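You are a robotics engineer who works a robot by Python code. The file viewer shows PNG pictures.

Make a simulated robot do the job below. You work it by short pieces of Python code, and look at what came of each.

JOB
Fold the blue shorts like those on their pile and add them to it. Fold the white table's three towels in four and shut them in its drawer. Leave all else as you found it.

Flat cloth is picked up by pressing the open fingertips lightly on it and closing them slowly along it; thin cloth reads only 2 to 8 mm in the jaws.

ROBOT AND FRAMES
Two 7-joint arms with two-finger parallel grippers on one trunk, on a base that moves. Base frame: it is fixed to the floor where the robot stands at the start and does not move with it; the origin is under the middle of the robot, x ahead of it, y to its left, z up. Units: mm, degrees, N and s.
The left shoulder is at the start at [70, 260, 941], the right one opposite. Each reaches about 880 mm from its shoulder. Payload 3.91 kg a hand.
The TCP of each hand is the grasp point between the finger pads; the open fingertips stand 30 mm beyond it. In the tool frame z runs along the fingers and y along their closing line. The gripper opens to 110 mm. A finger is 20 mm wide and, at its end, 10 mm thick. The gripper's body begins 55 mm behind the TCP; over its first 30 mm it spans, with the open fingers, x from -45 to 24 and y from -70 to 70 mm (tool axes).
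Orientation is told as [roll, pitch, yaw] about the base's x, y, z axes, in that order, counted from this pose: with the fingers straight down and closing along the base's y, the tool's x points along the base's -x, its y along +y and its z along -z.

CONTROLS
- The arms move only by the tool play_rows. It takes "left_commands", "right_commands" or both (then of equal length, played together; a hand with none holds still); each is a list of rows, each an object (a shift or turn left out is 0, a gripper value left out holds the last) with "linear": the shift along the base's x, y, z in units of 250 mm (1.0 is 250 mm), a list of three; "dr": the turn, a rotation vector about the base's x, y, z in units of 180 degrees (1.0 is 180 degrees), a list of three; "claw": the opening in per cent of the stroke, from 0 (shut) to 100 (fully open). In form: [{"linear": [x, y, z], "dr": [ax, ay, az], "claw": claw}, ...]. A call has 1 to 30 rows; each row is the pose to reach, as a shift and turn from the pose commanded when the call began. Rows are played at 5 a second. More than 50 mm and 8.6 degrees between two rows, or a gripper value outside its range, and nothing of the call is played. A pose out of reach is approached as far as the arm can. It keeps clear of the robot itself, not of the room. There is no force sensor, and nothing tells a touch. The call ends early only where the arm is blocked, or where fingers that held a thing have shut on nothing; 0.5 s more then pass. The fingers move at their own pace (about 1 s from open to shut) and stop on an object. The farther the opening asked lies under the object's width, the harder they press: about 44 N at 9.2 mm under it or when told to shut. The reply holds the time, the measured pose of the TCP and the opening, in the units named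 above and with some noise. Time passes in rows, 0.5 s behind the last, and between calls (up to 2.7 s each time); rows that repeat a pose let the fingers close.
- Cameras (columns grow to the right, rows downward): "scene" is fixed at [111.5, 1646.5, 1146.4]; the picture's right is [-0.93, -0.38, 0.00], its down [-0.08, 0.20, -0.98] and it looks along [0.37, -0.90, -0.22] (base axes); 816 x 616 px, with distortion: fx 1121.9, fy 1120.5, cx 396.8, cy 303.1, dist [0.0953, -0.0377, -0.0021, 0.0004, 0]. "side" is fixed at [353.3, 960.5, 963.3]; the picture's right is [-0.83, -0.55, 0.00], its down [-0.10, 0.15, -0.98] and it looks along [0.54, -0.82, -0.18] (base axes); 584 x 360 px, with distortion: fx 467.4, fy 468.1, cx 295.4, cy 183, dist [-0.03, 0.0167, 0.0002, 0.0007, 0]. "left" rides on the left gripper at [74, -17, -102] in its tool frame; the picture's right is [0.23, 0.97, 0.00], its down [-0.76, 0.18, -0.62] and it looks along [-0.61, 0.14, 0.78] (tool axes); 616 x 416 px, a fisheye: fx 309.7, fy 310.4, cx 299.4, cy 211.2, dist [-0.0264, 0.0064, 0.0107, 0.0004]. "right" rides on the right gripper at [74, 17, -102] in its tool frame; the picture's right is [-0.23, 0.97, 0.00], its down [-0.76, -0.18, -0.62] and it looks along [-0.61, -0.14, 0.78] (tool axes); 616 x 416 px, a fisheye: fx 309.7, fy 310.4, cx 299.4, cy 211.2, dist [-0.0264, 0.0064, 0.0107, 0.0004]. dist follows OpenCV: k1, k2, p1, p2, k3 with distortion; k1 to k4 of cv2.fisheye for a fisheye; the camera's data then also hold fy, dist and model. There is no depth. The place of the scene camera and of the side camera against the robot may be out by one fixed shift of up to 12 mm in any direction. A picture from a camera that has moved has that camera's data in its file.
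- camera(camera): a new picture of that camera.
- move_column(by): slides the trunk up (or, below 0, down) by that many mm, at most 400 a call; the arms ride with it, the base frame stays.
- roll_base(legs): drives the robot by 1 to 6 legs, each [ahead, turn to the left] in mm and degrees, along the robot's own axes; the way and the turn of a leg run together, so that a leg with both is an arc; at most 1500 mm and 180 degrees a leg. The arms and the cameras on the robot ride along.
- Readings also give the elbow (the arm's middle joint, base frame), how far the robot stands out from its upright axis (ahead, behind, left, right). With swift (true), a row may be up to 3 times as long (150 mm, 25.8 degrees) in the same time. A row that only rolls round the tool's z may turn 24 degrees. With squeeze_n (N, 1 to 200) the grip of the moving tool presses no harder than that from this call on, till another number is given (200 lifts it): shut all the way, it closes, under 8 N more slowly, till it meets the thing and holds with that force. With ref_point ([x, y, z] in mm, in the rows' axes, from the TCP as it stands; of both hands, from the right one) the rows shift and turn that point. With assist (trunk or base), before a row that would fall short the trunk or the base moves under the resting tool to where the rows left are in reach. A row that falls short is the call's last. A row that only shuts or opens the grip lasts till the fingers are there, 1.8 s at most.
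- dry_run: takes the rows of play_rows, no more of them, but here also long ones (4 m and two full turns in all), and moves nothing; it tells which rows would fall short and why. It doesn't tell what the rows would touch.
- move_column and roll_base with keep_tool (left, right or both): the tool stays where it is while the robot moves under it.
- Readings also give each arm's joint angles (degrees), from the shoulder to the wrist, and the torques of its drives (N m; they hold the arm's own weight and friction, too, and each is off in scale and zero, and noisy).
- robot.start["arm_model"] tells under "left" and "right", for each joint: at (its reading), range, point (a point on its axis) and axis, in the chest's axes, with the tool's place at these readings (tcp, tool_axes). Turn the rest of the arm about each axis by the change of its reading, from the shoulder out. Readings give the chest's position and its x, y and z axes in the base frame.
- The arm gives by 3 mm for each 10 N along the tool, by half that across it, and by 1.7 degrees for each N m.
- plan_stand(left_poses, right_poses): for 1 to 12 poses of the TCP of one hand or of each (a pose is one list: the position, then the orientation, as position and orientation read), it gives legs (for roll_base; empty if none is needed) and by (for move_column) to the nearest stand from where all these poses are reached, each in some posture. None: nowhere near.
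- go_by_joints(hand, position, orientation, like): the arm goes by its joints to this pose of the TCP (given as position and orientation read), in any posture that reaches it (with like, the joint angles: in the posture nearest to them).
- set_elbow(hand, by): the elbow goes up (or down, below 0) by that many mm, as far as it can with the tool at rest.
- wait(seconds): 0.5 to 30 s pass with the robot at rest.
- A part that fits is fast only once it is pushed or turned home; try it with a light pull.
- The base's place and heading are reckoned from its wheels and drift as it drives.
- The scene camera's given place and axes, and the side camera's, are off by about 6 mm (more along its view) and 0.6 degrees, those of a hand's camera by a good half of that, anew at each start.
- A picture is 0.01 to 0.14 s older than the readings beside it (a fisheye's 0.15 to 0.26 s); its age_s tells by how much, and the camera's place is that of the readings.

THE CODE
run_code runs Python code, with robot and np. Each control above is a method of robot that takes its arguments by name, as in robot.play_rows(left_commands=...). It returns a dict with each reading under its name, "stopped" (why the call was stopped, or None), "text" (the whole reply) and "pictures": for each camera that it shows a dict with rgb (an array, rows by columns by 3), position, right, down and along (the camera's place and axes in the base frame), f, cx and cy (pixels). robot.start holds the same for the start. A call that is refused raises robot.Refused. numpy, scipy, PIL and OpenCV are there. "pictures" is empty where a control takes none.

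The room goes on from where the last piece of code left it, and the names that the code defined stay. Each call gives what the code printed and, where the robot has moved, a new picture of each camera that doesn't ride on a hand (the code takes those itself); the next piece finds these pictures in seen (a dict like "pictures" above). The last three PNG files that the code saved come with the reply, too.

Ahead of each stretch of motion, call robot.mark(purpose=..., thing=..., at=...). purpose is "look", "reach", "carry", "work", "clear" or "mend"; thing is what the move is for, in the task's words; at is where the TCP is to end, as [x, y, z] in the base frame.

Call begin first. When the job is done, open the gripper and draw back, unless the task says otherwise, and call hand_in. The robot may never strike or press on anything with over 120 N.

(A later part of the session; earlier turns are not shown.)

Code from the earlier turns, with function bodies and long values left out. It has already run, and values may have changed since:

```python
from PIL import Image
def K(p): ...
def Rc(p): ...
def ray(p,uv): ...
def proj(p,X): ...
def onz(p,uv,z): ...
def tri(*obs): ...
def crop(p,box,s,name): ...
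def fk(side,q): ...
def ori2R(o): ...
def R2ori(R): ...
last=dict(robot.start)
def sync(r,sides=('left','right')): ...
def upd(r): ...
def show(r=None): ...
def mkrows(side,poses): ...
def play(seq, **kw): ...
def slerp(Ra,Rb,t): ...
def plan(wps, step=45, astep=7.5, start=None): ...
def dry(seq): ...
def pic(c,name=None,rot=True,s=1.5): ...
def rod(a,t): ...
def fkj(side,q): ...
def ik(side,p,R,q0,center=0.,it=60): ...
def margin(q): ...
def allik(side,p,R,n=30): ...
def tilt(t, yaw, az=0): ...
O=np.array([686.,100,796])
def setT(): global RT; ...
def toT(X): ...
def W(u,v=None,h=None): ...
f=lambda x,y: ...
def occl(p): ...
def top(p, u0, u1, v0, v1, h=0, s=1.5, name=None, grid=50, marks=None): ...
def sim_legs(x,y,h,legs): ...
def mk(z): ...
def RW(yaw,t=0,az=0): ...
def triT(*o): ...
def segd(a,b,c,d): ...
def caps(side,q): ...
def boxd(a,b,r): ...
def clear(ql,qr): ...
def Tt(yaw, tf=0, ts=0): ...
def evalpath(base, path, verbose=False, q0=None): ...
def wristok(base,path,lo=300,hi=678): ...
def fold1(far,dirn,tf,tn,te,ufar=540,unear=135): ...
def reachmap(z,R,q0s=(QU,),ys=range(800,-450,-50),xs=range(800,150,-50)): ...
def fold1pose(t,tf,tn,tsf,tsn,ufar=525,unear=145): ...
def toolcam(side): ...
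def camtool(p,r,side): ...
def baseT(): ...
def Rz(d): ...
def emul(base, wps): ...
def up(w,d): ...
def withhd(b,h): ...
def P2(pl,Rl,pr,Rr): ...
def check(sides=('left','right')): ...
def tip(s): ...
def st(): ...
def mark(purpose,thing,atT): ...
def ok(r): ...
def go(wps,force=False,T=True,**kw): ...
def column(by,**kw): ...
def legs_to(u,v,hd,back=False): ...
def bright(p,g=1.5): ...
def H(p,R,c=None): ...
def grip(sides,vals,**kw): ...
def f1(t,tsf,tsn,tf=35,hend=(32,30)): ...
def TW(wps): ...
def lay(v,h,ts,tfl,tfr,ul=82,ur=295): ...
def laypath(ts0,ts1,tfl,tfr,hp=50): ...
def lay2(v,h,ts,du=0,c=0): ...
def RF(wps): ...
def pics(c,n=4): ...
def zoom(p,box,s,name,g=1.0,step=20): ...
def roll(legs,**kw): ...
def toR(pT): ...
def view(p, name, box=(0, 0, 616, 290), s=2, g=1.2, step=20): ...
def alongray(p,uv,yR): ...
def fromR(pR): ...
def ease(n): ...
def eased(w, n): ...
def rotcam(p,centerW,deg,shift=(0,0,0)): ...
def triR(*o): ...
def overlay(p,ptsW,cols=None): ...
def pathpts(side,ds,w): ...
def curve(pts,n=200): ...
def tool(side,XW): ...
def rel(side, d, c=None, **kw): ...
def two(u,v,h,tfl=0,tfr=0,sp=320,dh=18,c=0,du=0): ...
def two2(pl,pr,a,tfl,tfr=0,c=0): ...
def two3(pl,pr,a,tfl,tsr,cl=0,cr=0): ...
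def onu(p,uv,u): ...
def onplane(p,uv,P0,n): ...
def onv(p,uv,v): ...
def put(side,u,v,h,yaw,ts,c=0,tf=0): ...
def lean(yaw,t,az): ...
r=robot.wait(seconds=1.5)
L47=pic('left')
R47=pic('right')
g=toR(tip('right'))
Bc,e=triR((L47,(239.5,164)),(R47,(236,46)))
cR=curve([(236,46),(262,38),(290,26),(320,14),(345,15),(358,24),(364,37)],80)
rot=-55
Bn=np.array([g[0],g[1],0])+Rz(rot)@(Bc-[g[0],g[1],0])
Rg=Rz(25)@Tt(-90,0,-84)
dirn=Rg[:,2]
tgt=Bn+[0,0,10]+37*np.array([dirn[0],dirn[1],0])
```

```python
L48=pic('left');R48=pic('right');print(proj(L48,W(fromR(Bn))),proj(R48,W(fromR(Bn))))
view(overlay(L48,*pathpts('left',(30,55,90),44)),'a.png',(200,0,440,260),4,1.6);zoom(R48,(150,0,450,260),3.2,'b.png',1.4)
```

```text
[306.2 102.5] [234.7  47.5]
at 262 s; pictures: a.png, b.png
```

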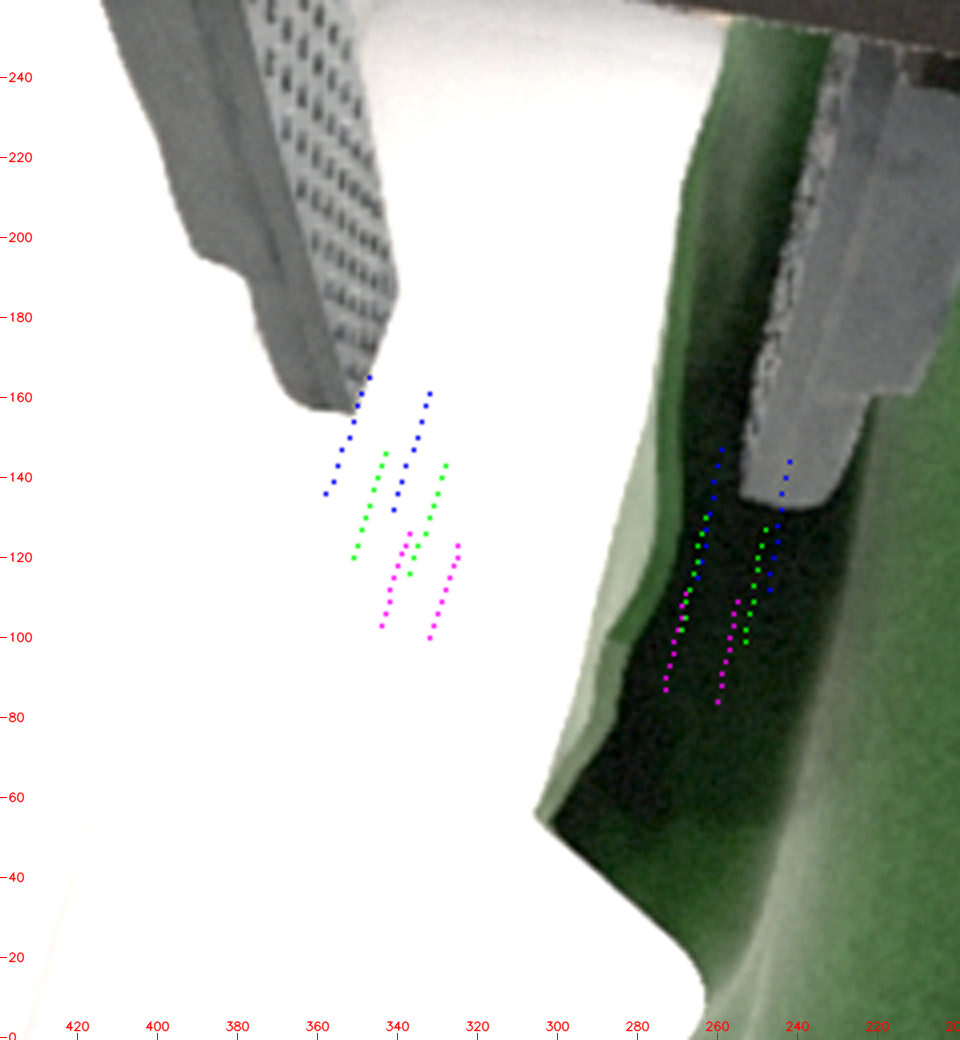

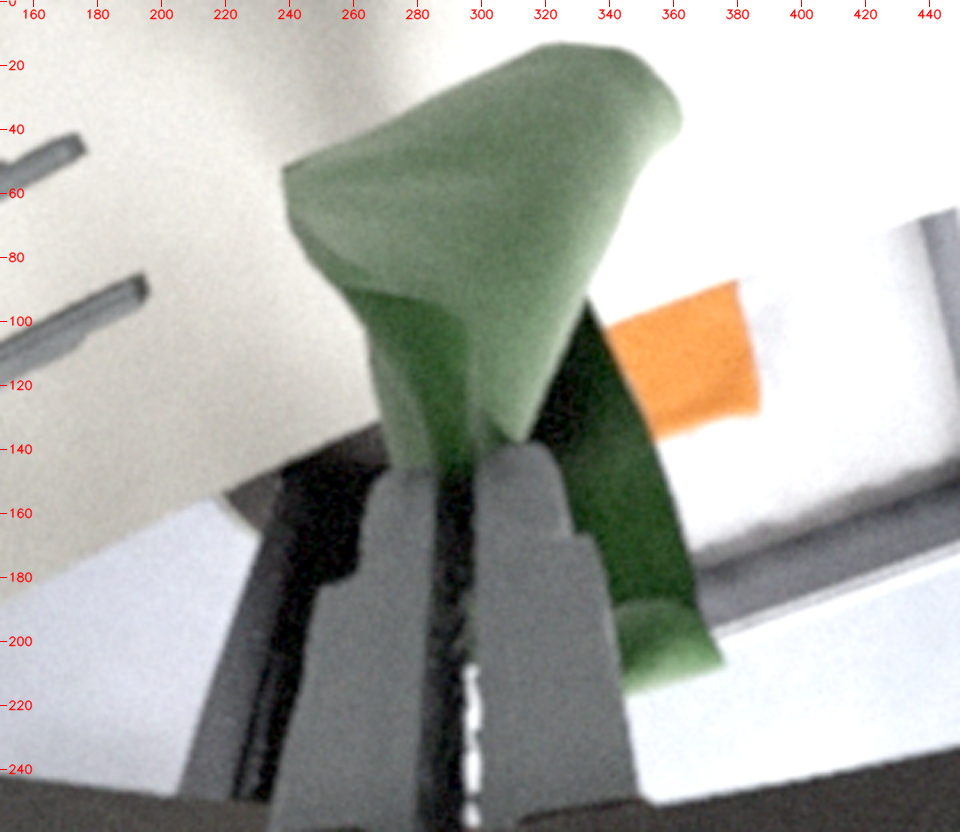

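```python
X,e=tri((L48,(283,99)),(R48,(238,52)));tb=tool('left',X);print(tb,e)
go([rel('left',[tb[0]-13,tb[1]-2,tb[2]-22],30,n=2),rel('left',[tb[0]-13,tb[1]-2,tb[2]+37],30,n=3)],T=False)
L49=pic('left')
go([{'left':(None,None,0)}]);st()
L50=pic('left');view(L49,'a.png',(200,20,420,260),3.5,1.6);view(L50,'b.png',(200,20,420,260),3.5,1.6)
```

```text
[13.2 -9.5 56.8] [6.7, 3.6]
5 rows; every row is in reach
1 rows; every row is in reach
t 264.9 baseT [-191.3  730.6  -31.8  445.5] stopped None
  left tip [208.8 416.1 328.7] w 2.8 q [ 76.  35. -91. 126.   1. -26.  76.] tq [22.83, 1.34, 9.7, 2.38, 2.59, 0.04, -0.27]
  right tip [168.6 402.2 531. ] w 4.2 q [ 154.   -0. -130.   80.  -70.   69.  -41.] tq [17.25, 6.05, 2.87, -9.95, -0.09, 0.11, 0.24]
at 265 s; pictures: scene, side, a.png, b.png
```

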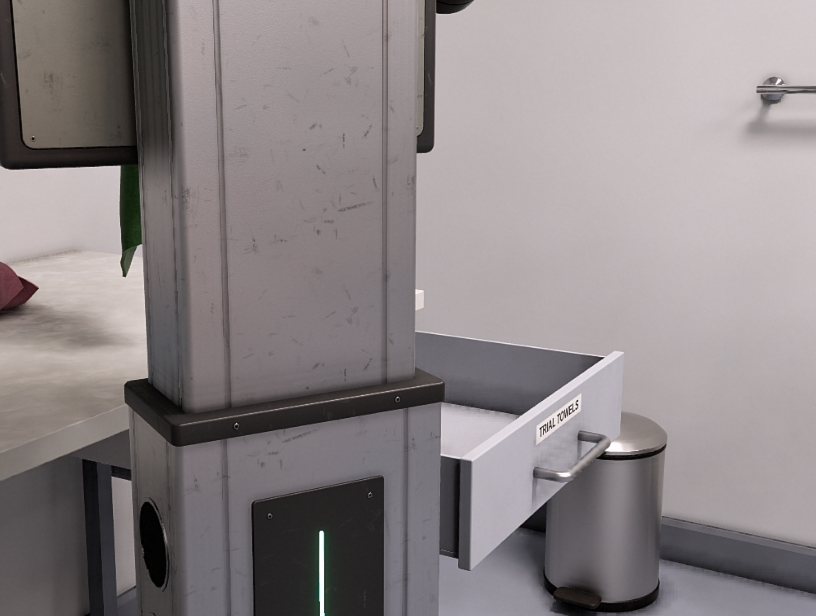

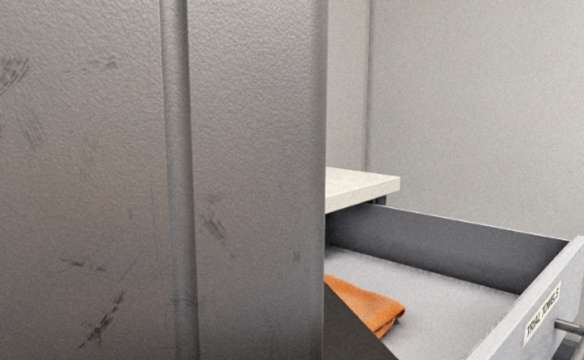

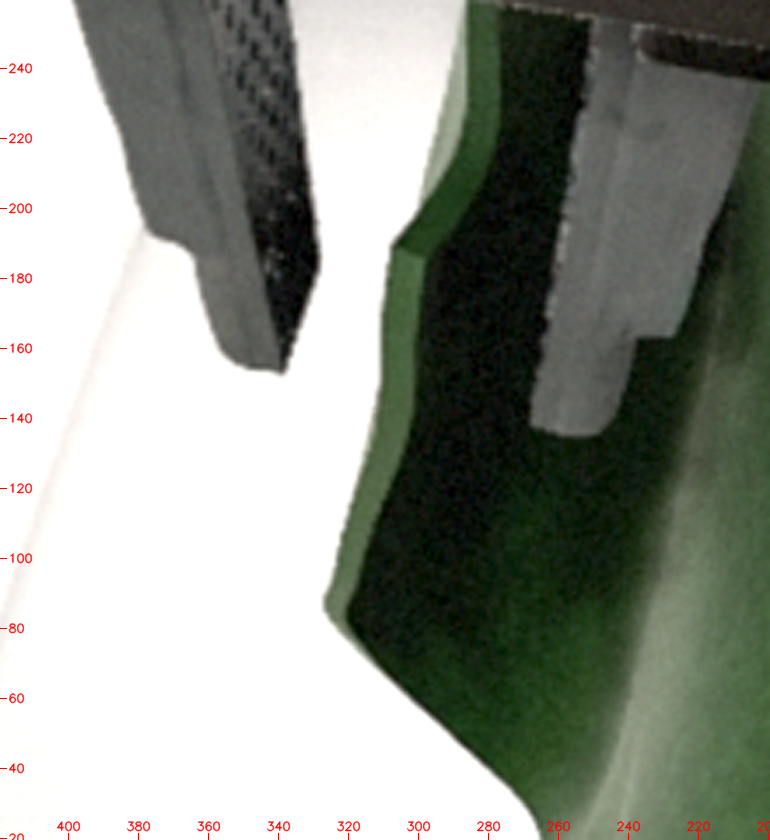

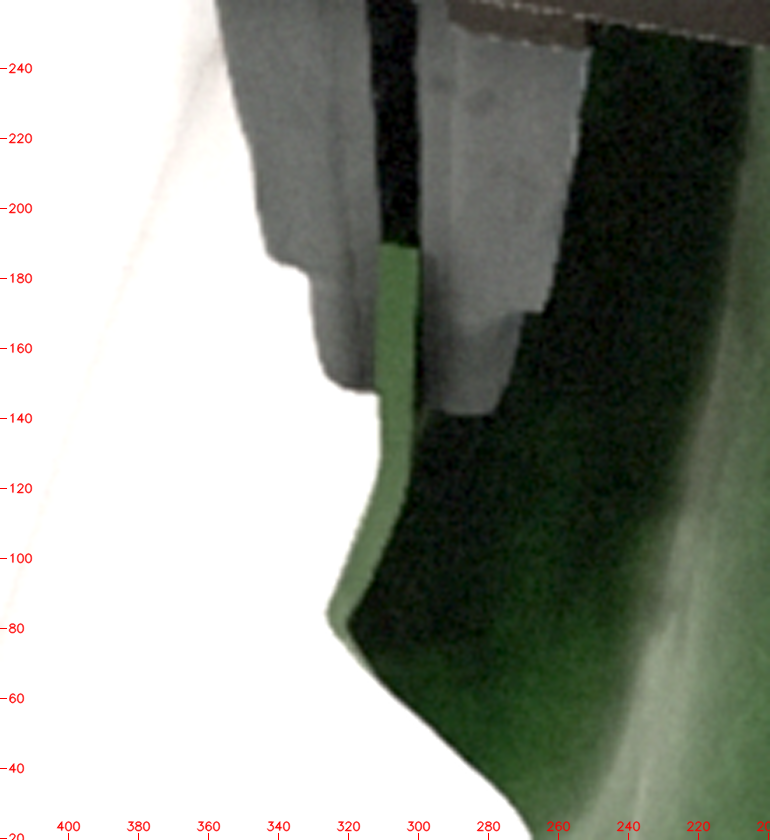

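```python
def ontool(side,p,uv,axis=1,val=0.):
    o=tool(side,p['position']);R=ori2R(last[side+'_orientation']);d=ray(p,uv)@R;return o+d*(val-o[axis])/d[axis]
print('B in tool',ontool('left',L50,(305,190)),ontool('left',L50,(306,130)))
def sp2(x,y,h,tf=0,sp=208,a=0,c=0,tfr=None,dh=0):
    R=Rz(a);ctr=np.array([x,y,h])
    return {'left':H(ctr+R@[0,sp/2,0],R@Tt(-90,tf,0)@rod(np.array([0,1.,0]),np.radians(-8)),c),'right':H(ctr+R@[0,-sp/2,dh],R@Tt(270,tf if tfr is None else tfr,0)@rod(np.array([0,1.,0]),np.radians(30)),c)}
w=sp2(420,0,480);print(w['left'][1][:,2]*100,w['right'][1][:,2]*100)
mark('work','green towel',fromR([420,0,510]))
go(RF([{'left':H([480,40,390],Rz(12)@Tt(-90,0,-52),0),'right':H([460,-105,510],Tt(235,0,12),0),'step':30,'astep':7},dict(w,step=30,astep=7)]));st()
r=roll([(-112,32)]);st()
```

```text
B in tool [  8.3   0.  -33.7] [13.6  0.  12.3]
[  0.  -13.9 -99. ] [  0.   50.  -86.6]
13 rows; every row is in reach
t 268.7 baseT [-192.3  729.9  -31.8  446. ] stopped None
  left tip [218.5 597.6 481.1] w 2.8 q [ 145.   21. -105.  106.  -69.   52.   92.] tq [18.12, -0.03, 6.01, -5.71, 0.35, -0.23, -0.35]
  right tip [109.2 420.8 480.9] w 4.2 q [ 147.   36. -114.  116.  -40.   46.  -76.] tq [15.76, -2.47, 7.16, -8.58, 0.94, -0.05, 0.04]
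t 272.5 baseT [-300.2  761.3    0.2  446. ] stopped None
  left tip [117.9 866.7 480.9] w 2.8 q [ 145.   21. -105.  106.  -70.   51.   92.] tq [18.39, 0.7, 6.33, -5.77, 0.16, -0.15, -0.07]
  right tip [119.1 658.2 481.1] w 4.2 q [ 147.   36. -113.  116.  -40.   46.  -76.] tq [15.67, -2.95, 6.97, -8.57, 0.87, 0.05, 0.03]
at 273 s; pictures: scene, side
```

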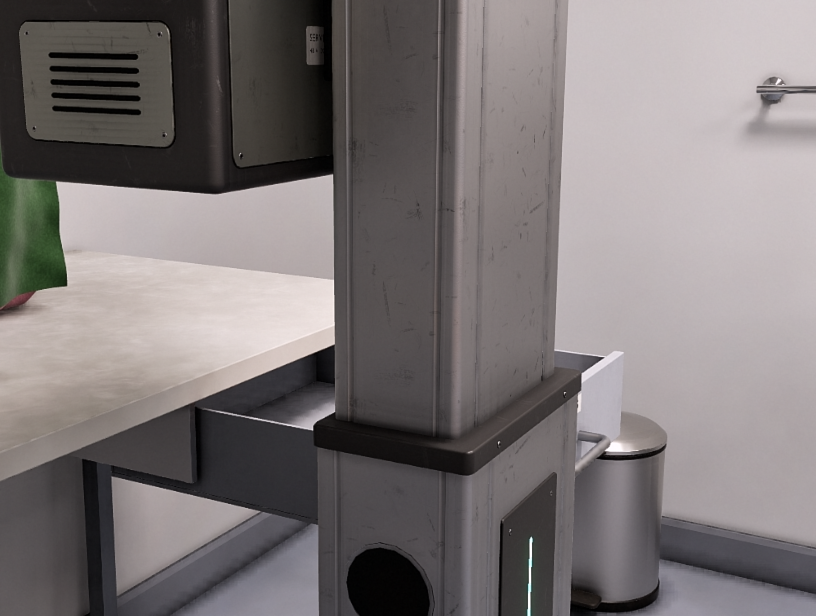

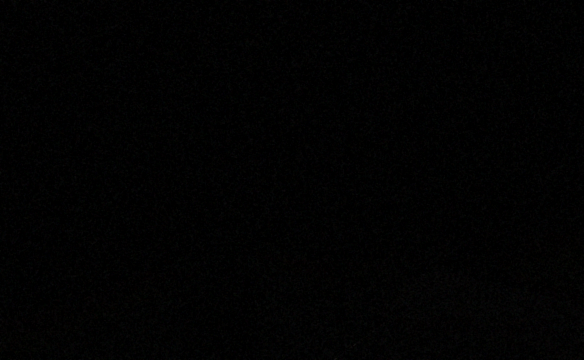

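```python
L51=pic('left');R51=pic('right');zoom(L51,(0,0,616,290),1.7,'a.png',1.3,50);zoom(R51,(0,0,616,290),1.7,'b.png',1.3,50)
vc=baseT()[1]
lay_g=[dict(sp2(90,vc,435,0),step=30),dict(sp2(200,vc,350,5),step=28),dict(sp2(340,vc,255,15),step=28),dict(sp2(455,vc,175,25),step=28)]
back=[sp2(400,vc,195,28),sp2(300,vc,135,33),sp2(200,vc,16,38),sp2(170,vc,45,27)]
dry(plan(TW([{k:v for k,v in w.items() if k!='step'} for w in lay_g]+back)))
```

```text
25 rows; every row is in reach
at 275 s; pictures: scene, side, a.png, b.png
```

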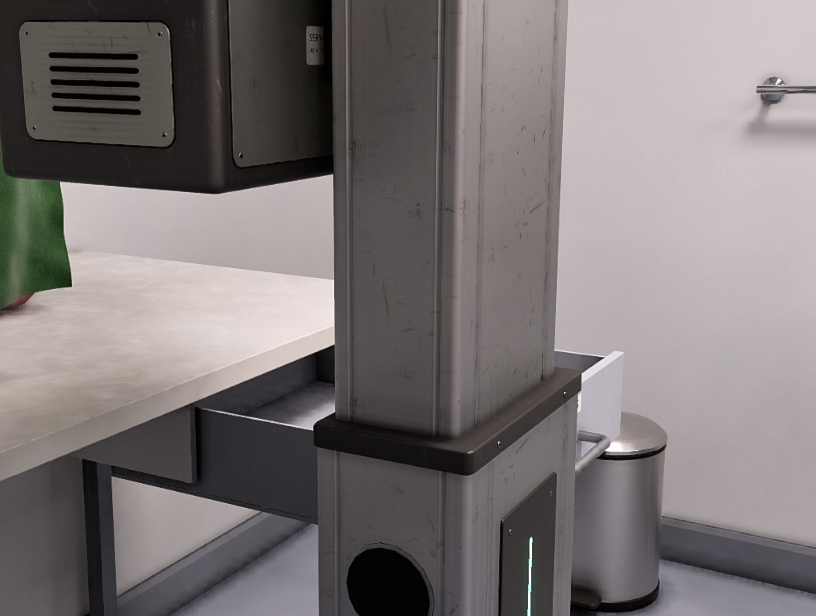

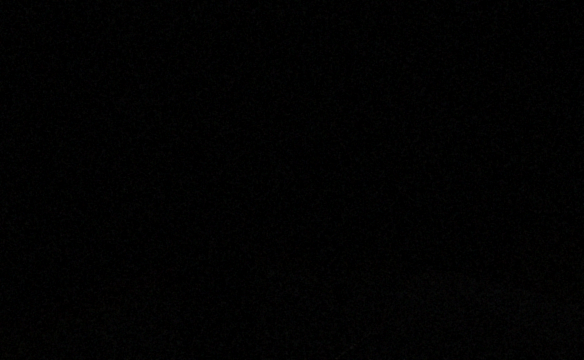

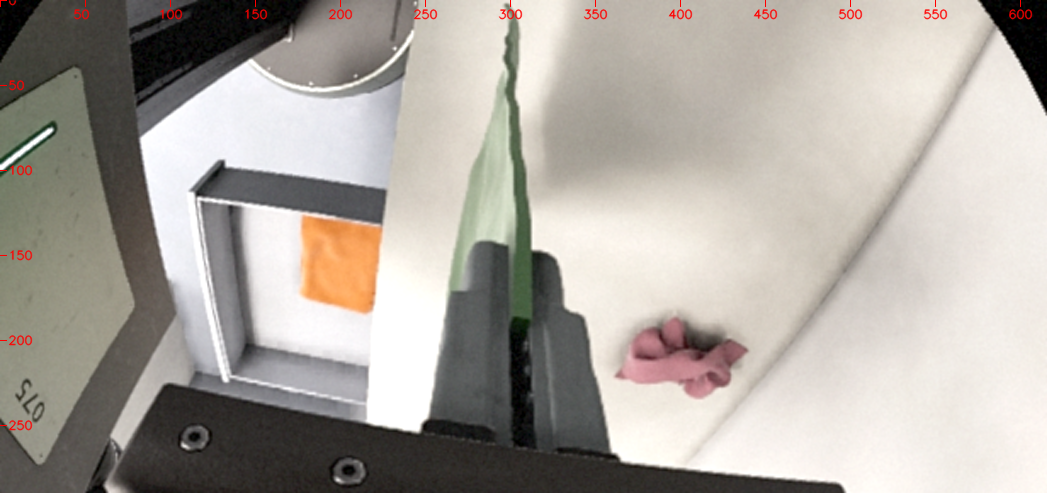

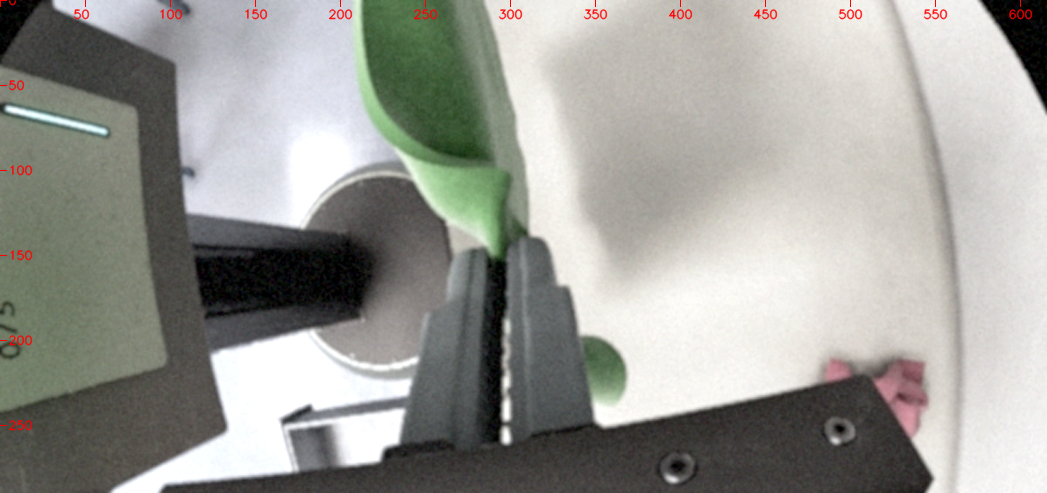

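```python
import inspect
st()
print(lay_g)
```

```text
t 272.5 baseT [-300.2  761.3    0.2  446. ] stopped None
  left tip [117.9 866.7 480.9] w 2.8 q [ 145.   21. -105.  106.  -70.   51.   92.] tq [18.39, 0.7, 6.33, -5.77, 0.16, -0.15, -0.07]
  right tip [119.1 658.2 481.1] w 4.2 q [ 147.   36. -113.  116.  -40.   46.  -76.] tq [15.67, -2.95, 6.97, -8.57, 0.87, 0.05, 0.03]
[{'left': (array([ 90. , 869.4, 464.7]), array([[-0. ,  1. ,  0. ],
       [ 1. ,  0. , -0.1],
       [-0.1,  0. , -1. ]]), 0), 'right': (array([ 90. , 642.3, 461. ]), array([[ 0. ,  1. ,  0. ],
       [ 0.9, -0. ,  0.5],
       [ 0.5,  0. , -0.9]]), 0), 'step': 30}, {'left': (array([197.4, 869.4, 379.6]), array([[ 0. ,  1. ,  0.1],
       [ 1. ,  0. , -0.1],
       [-0.1,  0.1, -1. ]]), 0), 'right': (array([197.7, 642.3, 375.9]), array([[-0. ,  1. ,  0.1],
       [ 0.9, -0. ,  0.5],
       [ 0.5,  0.1, -0.9]]), 0), 'step': 28}, {'left': (array([332.3, 869.4, 283.7]), array([[ 0. ,  1. ,  0.3],
       [ 1. ,  0. , -0.1],
       [-0.1,  0.3, -1. ]]), 0), 'right': (array([333.3, 642.3, 280.1]), array([[-0.1,  1. ,  0.2],
       [ 0.9, -0. ,  0.5],
       [ 0.5,  0.3, -0.8]]), 0), 'step': 28}, {'left': (array([442.4, 869.4, 201.9]), array([[ 0.1,  0.9,  0.4],
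       [ 1. ,  0. , -0.1],
       [-0.1,  0.4, -0.9]]), 0), 'right': (array([444. , 642.3, 198.5]), array([[-0.2,  0.9,  0.4],
       [ 0.9, -0. ,  0.5],
       [ 0.5,  0.4, -0.8]]), 0), 'step': 28}]
at 275 s; pictures: none, as the robot has not moved
```

```python
pl=pic('left');pr=pic('right');ps=pic('scene')
view(pl,'a.png',(0,0,616,416),1.6);view(pr,'b.png',(0,0,616,416),1.6);Image.fromarray(ps['rgb']).save('c.png')
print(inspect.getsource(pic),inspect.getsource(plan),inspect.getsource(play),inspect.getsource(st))
```

```text
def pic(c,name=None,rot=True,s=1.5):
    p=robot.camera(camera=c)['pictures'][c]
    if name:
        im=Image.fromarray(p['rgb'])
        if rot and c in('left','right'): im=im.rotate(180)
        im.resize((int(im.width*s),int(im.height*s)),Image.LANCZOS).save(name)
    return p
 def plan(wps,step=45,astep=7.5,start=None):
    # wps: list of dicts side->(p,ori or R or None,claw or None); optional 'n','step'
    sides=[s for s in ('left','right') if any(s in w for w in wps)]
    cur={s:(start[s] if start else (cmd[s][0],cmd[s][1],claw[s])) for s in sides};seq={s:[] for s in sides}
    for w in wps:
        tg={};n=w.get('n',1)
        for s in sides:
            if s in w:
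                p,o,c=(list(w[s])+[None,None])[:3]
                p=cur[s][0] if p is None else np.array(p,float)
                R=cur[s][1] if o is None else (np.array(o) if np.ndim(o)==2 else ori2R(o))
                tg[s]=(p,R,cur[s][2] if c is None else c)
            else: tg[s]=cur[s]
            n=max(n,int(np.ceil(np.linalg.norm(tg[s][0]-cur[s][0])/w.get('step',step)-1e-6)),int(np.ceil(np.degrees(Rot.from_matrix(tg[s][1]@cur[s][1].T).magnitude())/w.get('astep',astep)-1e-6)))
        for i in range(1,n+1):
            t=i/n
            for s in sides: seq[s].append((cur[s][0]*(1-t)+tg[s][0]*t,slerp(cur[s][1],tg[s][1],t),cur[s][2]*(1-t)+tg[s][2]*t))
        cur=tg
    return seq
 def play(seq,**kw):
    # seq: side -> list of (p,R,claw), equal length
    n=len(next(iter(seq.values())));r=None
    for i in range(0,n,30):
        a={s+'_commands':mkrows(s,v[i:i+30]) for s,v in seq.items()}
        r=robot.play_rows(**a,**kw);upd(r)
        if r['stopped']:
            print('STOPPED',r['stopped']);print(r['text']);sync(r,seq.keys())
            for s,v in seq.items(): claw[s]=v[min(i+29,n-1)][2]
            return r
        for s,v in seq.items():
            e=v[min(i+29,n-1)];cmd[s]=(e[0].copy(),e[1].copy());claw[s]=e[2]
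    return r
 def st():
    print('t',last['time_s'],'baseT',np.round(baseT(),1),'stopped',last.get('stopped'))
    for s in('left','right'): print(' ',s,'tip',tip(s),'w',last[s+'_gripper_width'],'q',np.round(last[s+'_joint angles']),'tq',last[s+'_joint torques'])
at 275 s; pictures: a.png, b.png, c.png
```

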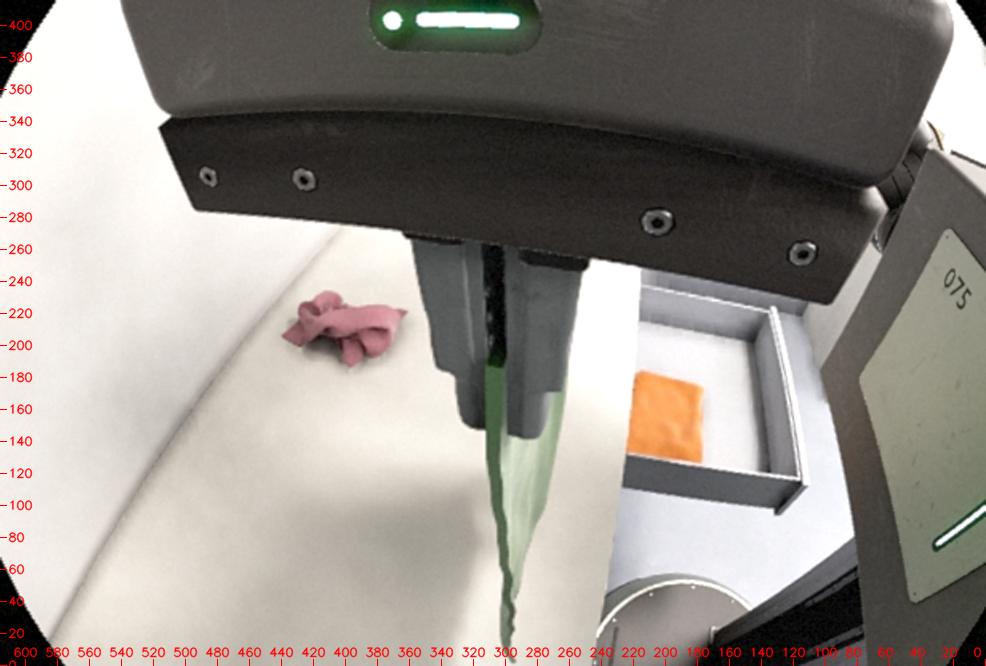

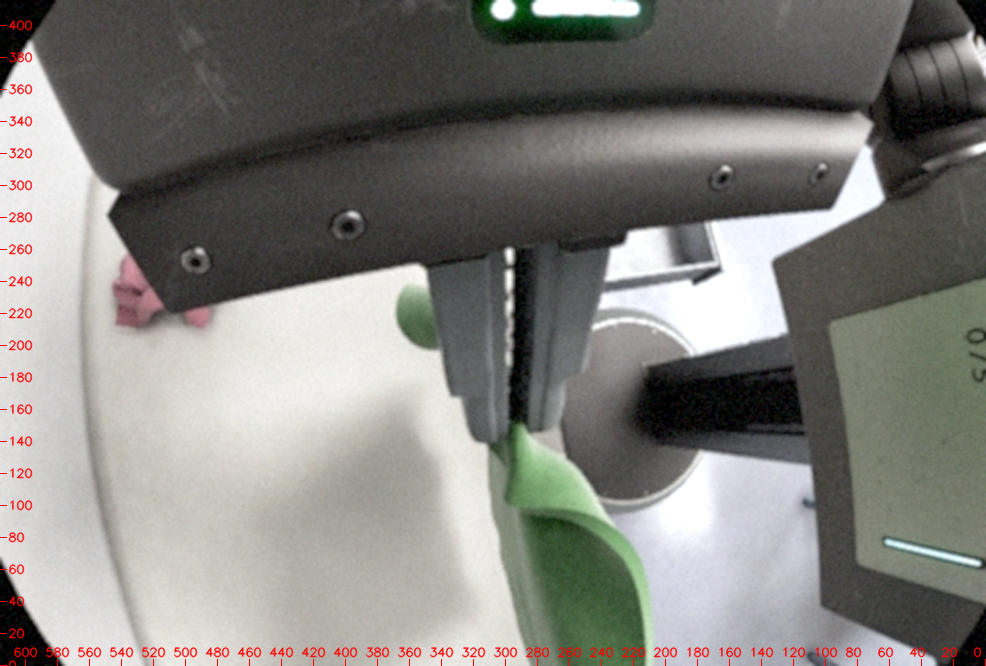

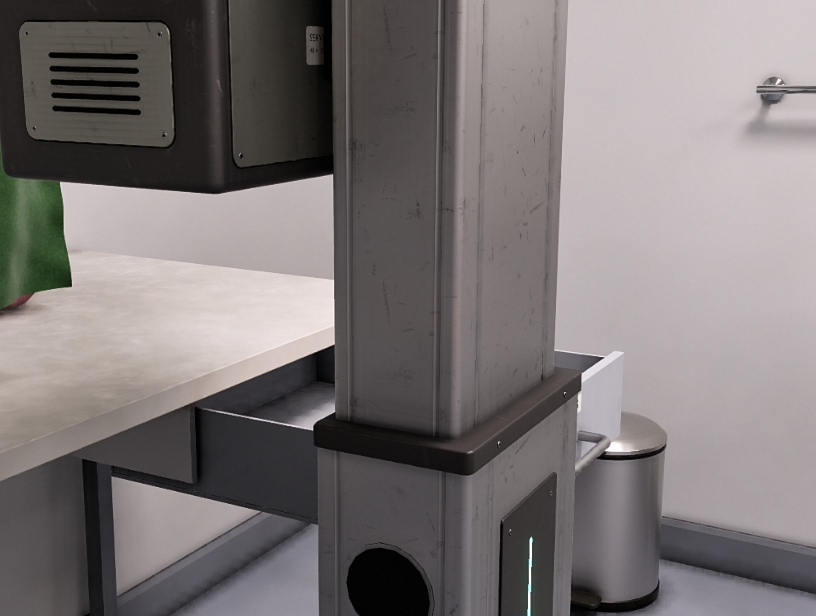

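```python
vc=baseT()[1]
lay_g=[dict(sp2(90,vc,435,0,sp=211),step=30),dict(sp2(200,vc,350,5,sp=213),step=28),dict(sp2(340,vc,255,15,sp=213),step=28),dict(sp2(455,vc,175,25,sp=213),step=28)]
mark('work','green towel',[455,vc,200])
r=go(lay_g);st()
pl=pic('left');pr=pic('right')
view(pl,'a.png',(0,0,616,416),1.6);view(pr,'b.png',(0,0,616,416),1.6)
top(pl,0,600,520,1000,0,1.6,'c.png')
```

```text
18 rows; every row is in reach
t 279.4 baseT [-299.   760.6    0.2  446.6] stopped None
  left tip [455.6 866.6 173. ] w 2.8 q [ 102.    6. -126.   60.  -44.   10.   62.] tq [34.99, 2.89, 6.4, -4.44, 0.42, -0.69, -0.23]
  right tip [455.8 655.1 173.9] w 4.2 q [  99.   18. -127.   64.  -22.   21. -123.] tq [28.49, 2.24, 7.0, -7.34, 0.92, -0.4, 0.09]
at 280 s; pictures: scene, side, a.png, b.png, c.png
```

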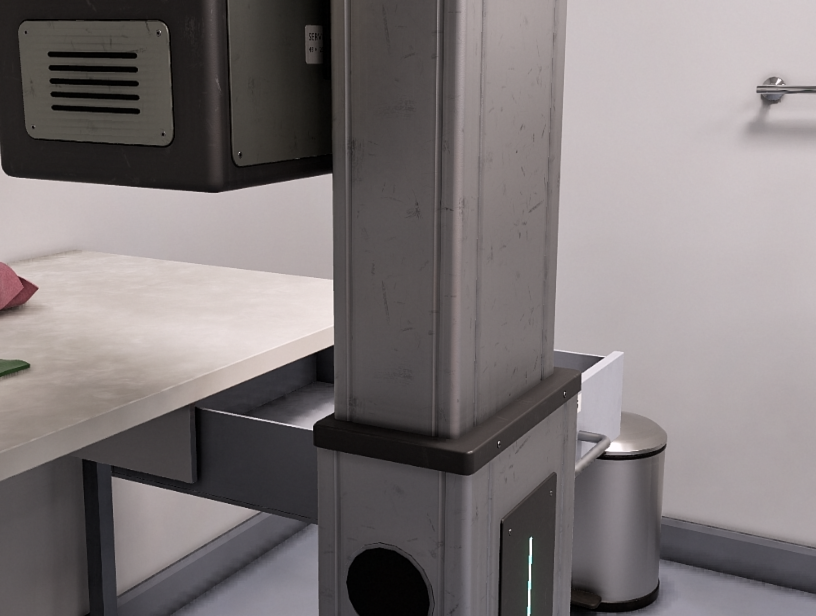

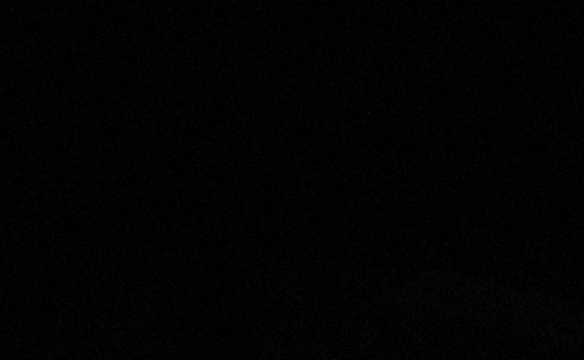

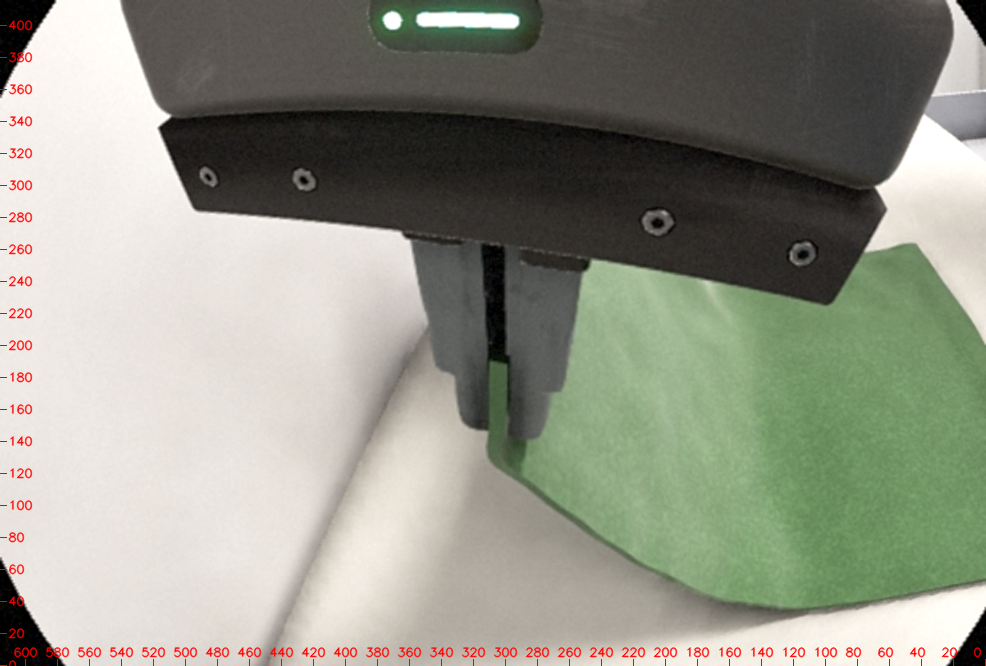

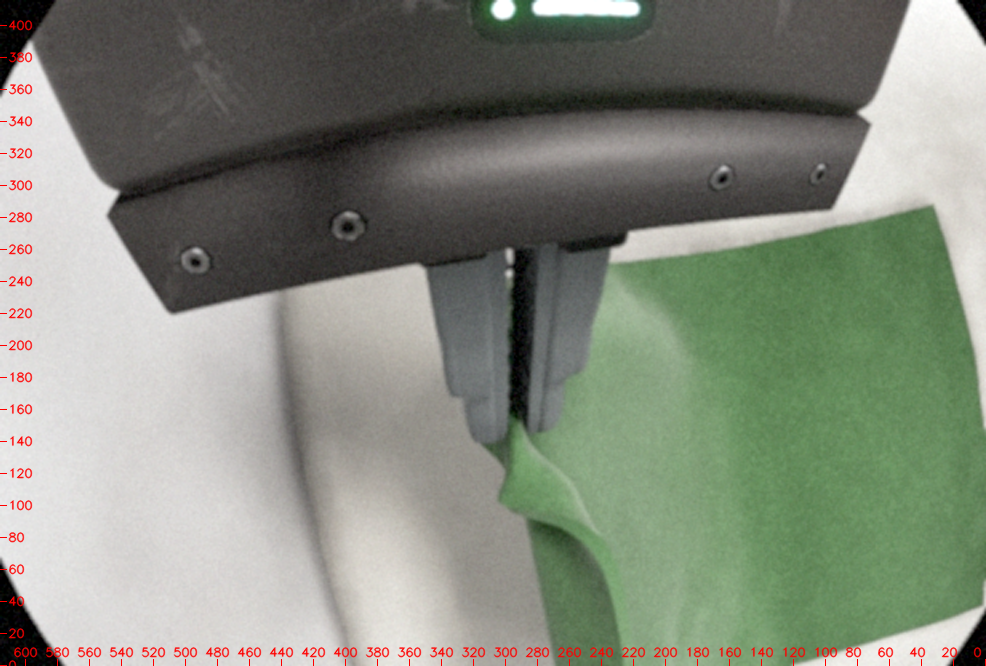

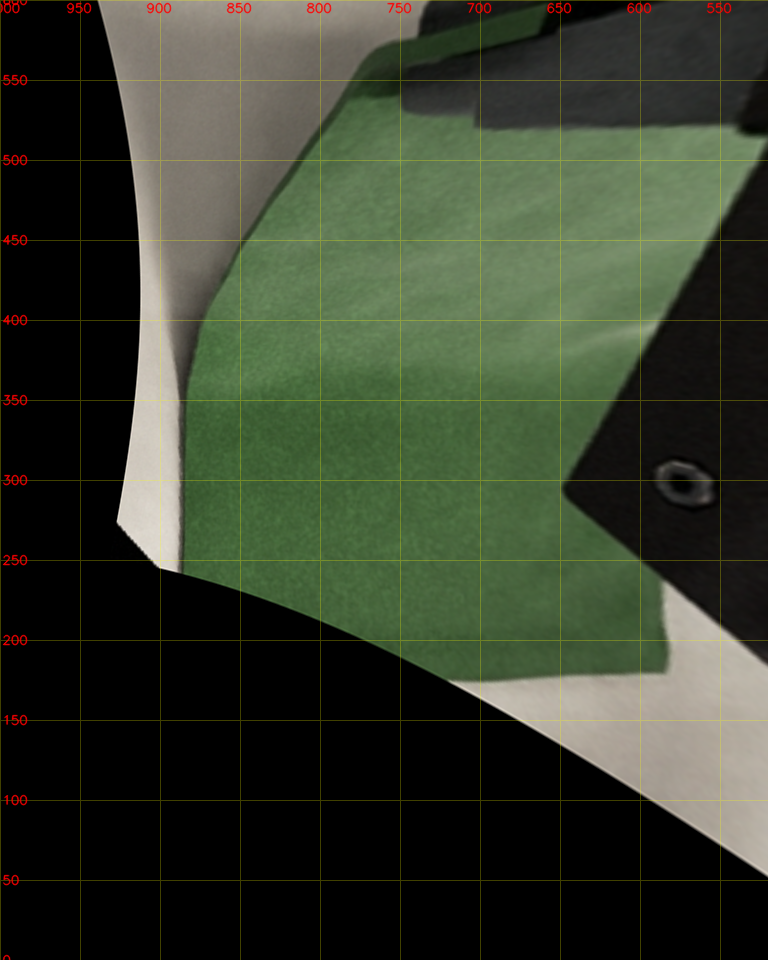

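```python
top(pr,100,600,520,1000,4,1.6,'a.png');top(pl,100,600,520,1000,4,1.6,'b.png')
ps=seen['scene'];zoom(ps,(0,330,120,410),6,'c.png',1.3)
print(toT(pl['position']),toT(pr['position']))
```

```text
[387.6 958.9 276.6] [407.7 652.1 319.3]
at 280 s; pictures: a.png, b.png, c.png
```

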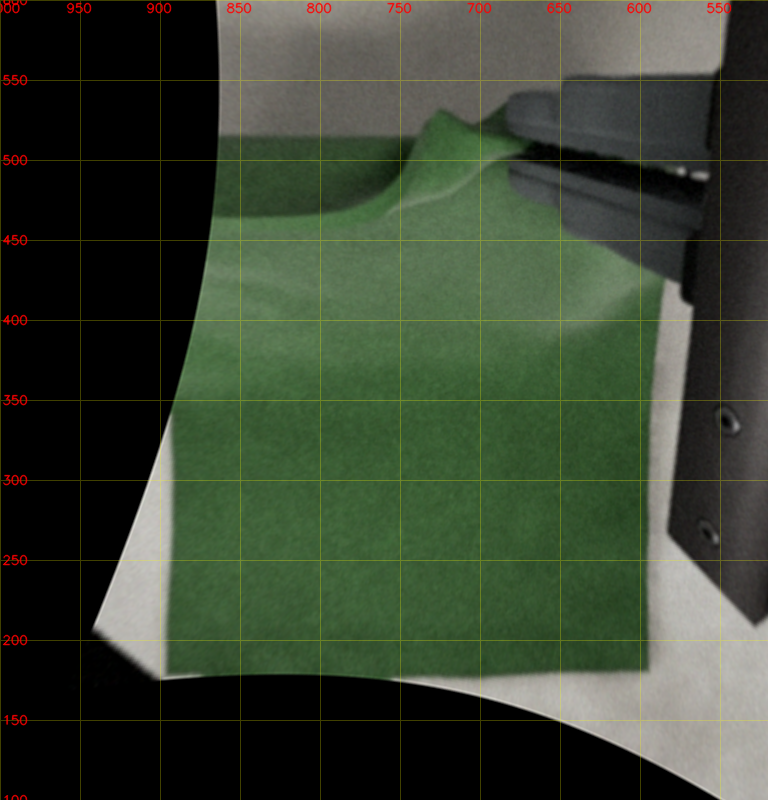

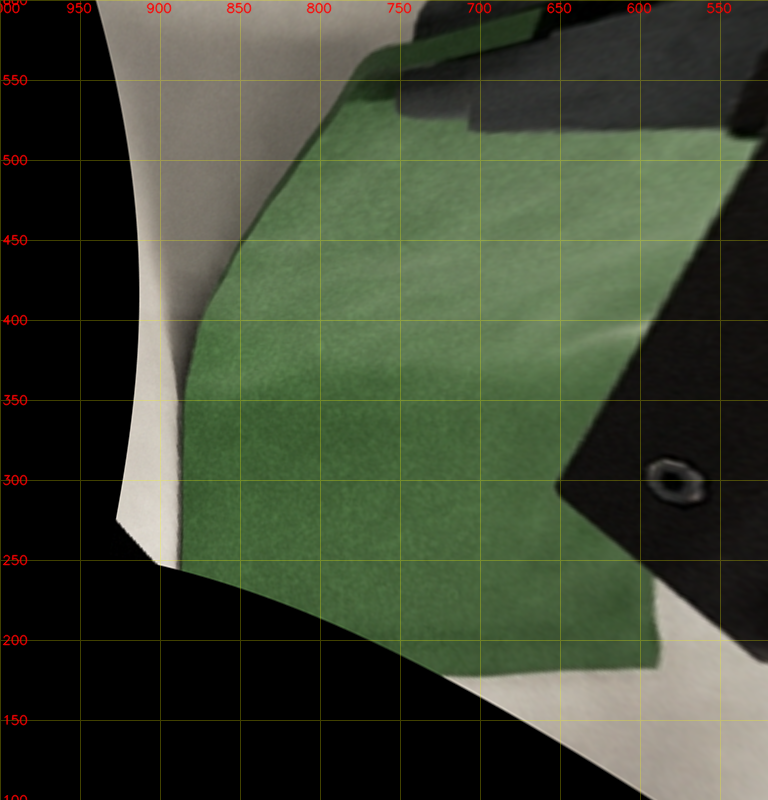

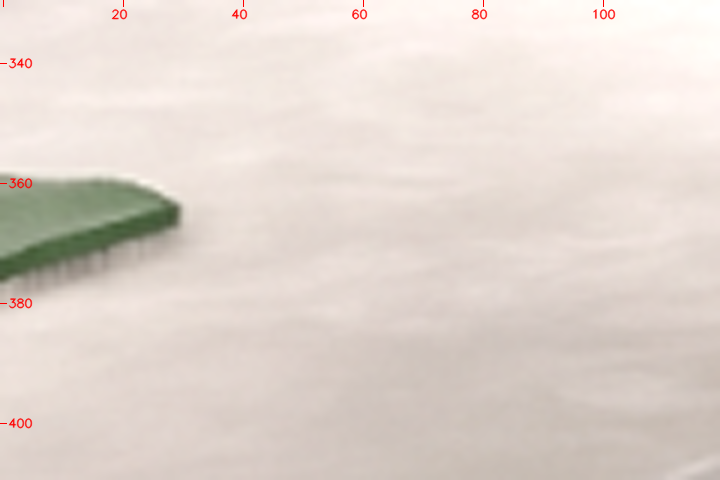

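```python
back=[dict(sp2(400,vc,190,28,sp=212),step=28),dict(sp2(310,vc,135,33,sp=212),step=26),dict(sp2(245,vc,55,37,sp=212),step=22)]
mark('work','green towel',[215,vc,40])
r=go(back);st()
pl=pic('left');pr=pic('right')
view(pl,'a.png',(0,0,616,416),1.6);view(pr,'b.png',(0,0,616,416),1.6)
top(pr,100,500,540,940,4,2,'c.png')
print(toT(pl['position']),toT(pr['position']))
```

```text
13 rows; every row is in reach
t 282.9 baseT [-300.2  761.1    0.2  445.9] stopped None
  left tip [244.4 866.5  54.8] w 2.8 q [  91.   16. -125.  114.  -48.  -49.   86.] tq [25.83, 1.12, 6.53, 0.86, -0.1, -0.87, -0.22]
  right tip [244.2 655.1  55.3] w 4.2 q [  82.   37. -123.  113.   -7.  -33. -142.] tq [20.35, 2.23, 7.71, -1.7, 1.2, -0.25, 0.06]
[158.4 958.9 140.2] [168.3 652.7 186.3]
at 283 s; pictures: scene, side, a.png, b.png, c.png
```

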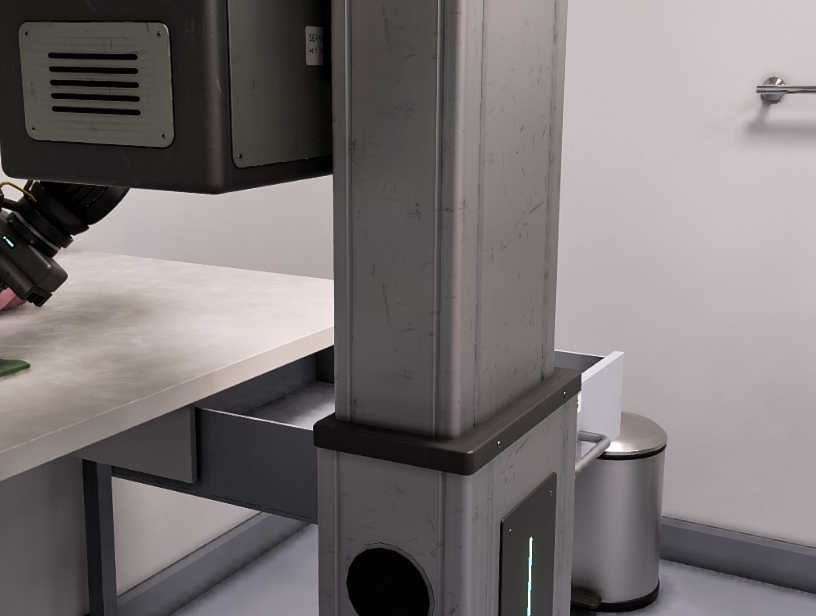

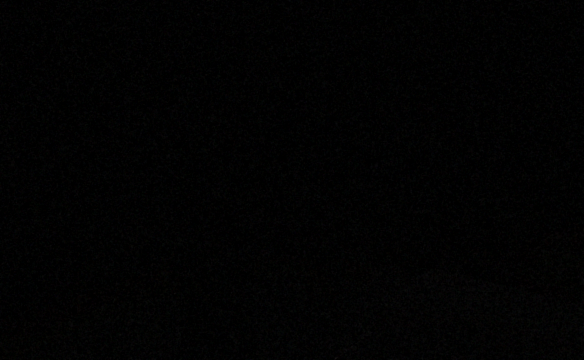

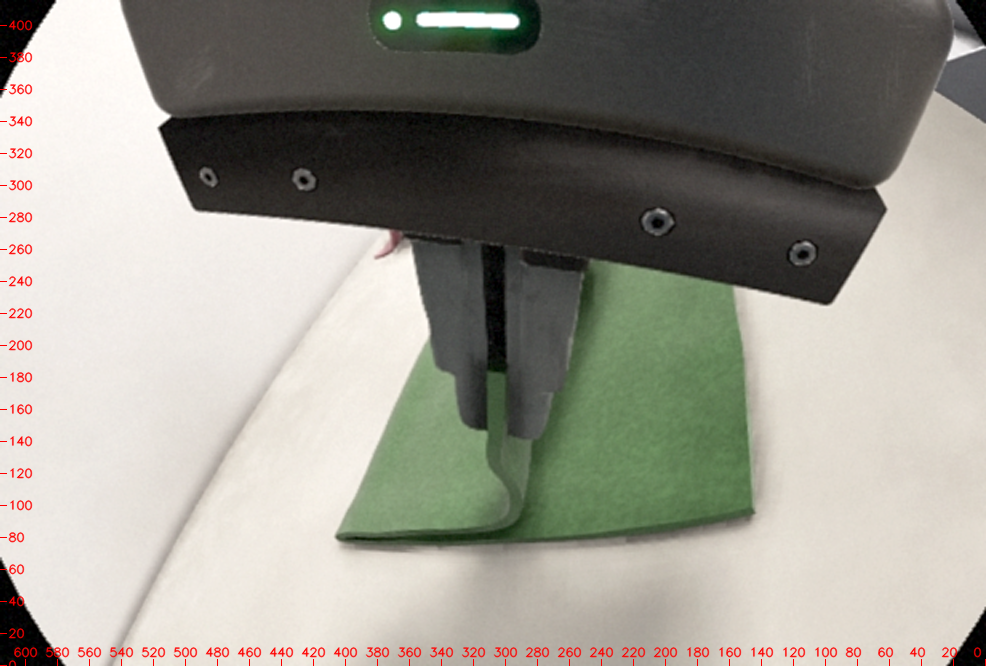

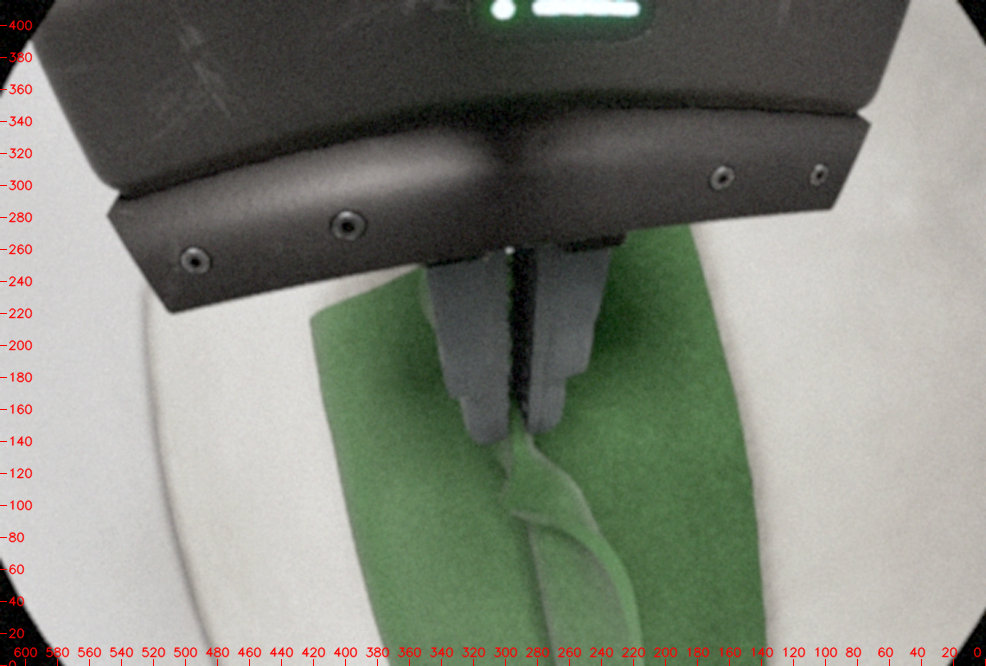

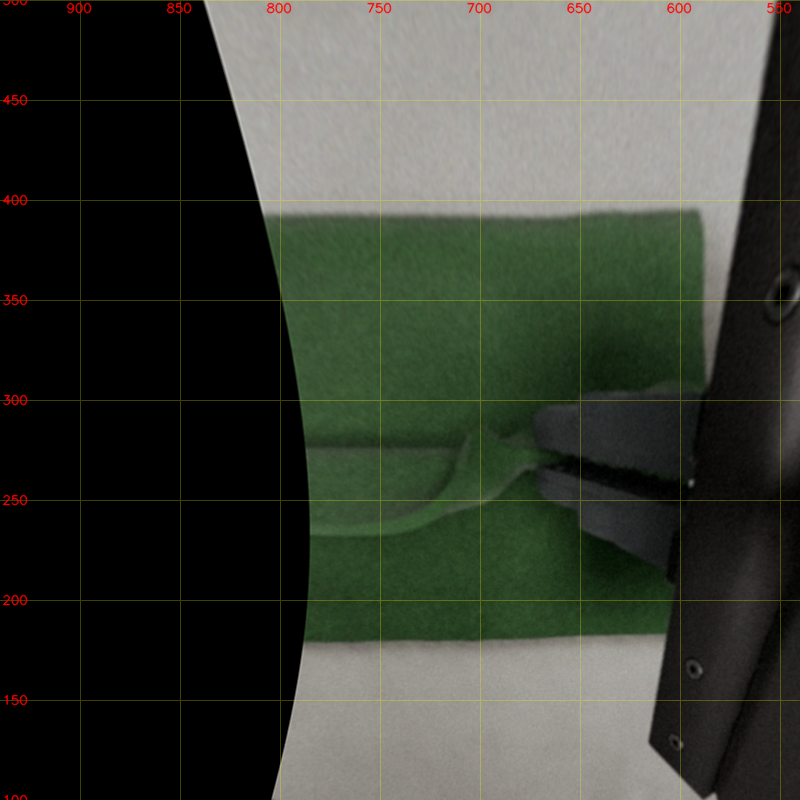

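```python
zoom(pl,(130,60,420,210),4,'a.png',1.2,step=10)
def onv(p,uv,v):
    d=np.atleast_2d(ray(p,uv))@RT; o=toT(p['position'])
    return o+d*((v-o[1])/d[:,1])[:,None]
print(toT(onz(pl,[[146,94],[404,80]],O[2]+3)))
zoom(pr,(180,0,440,260),3.5,'b.png',1.3,step=10)
```

```text
[[182.9 889.7   3. ]
 [387.5 885.4   3. ]]
at 283 s; pictures: a.png, b.png
```

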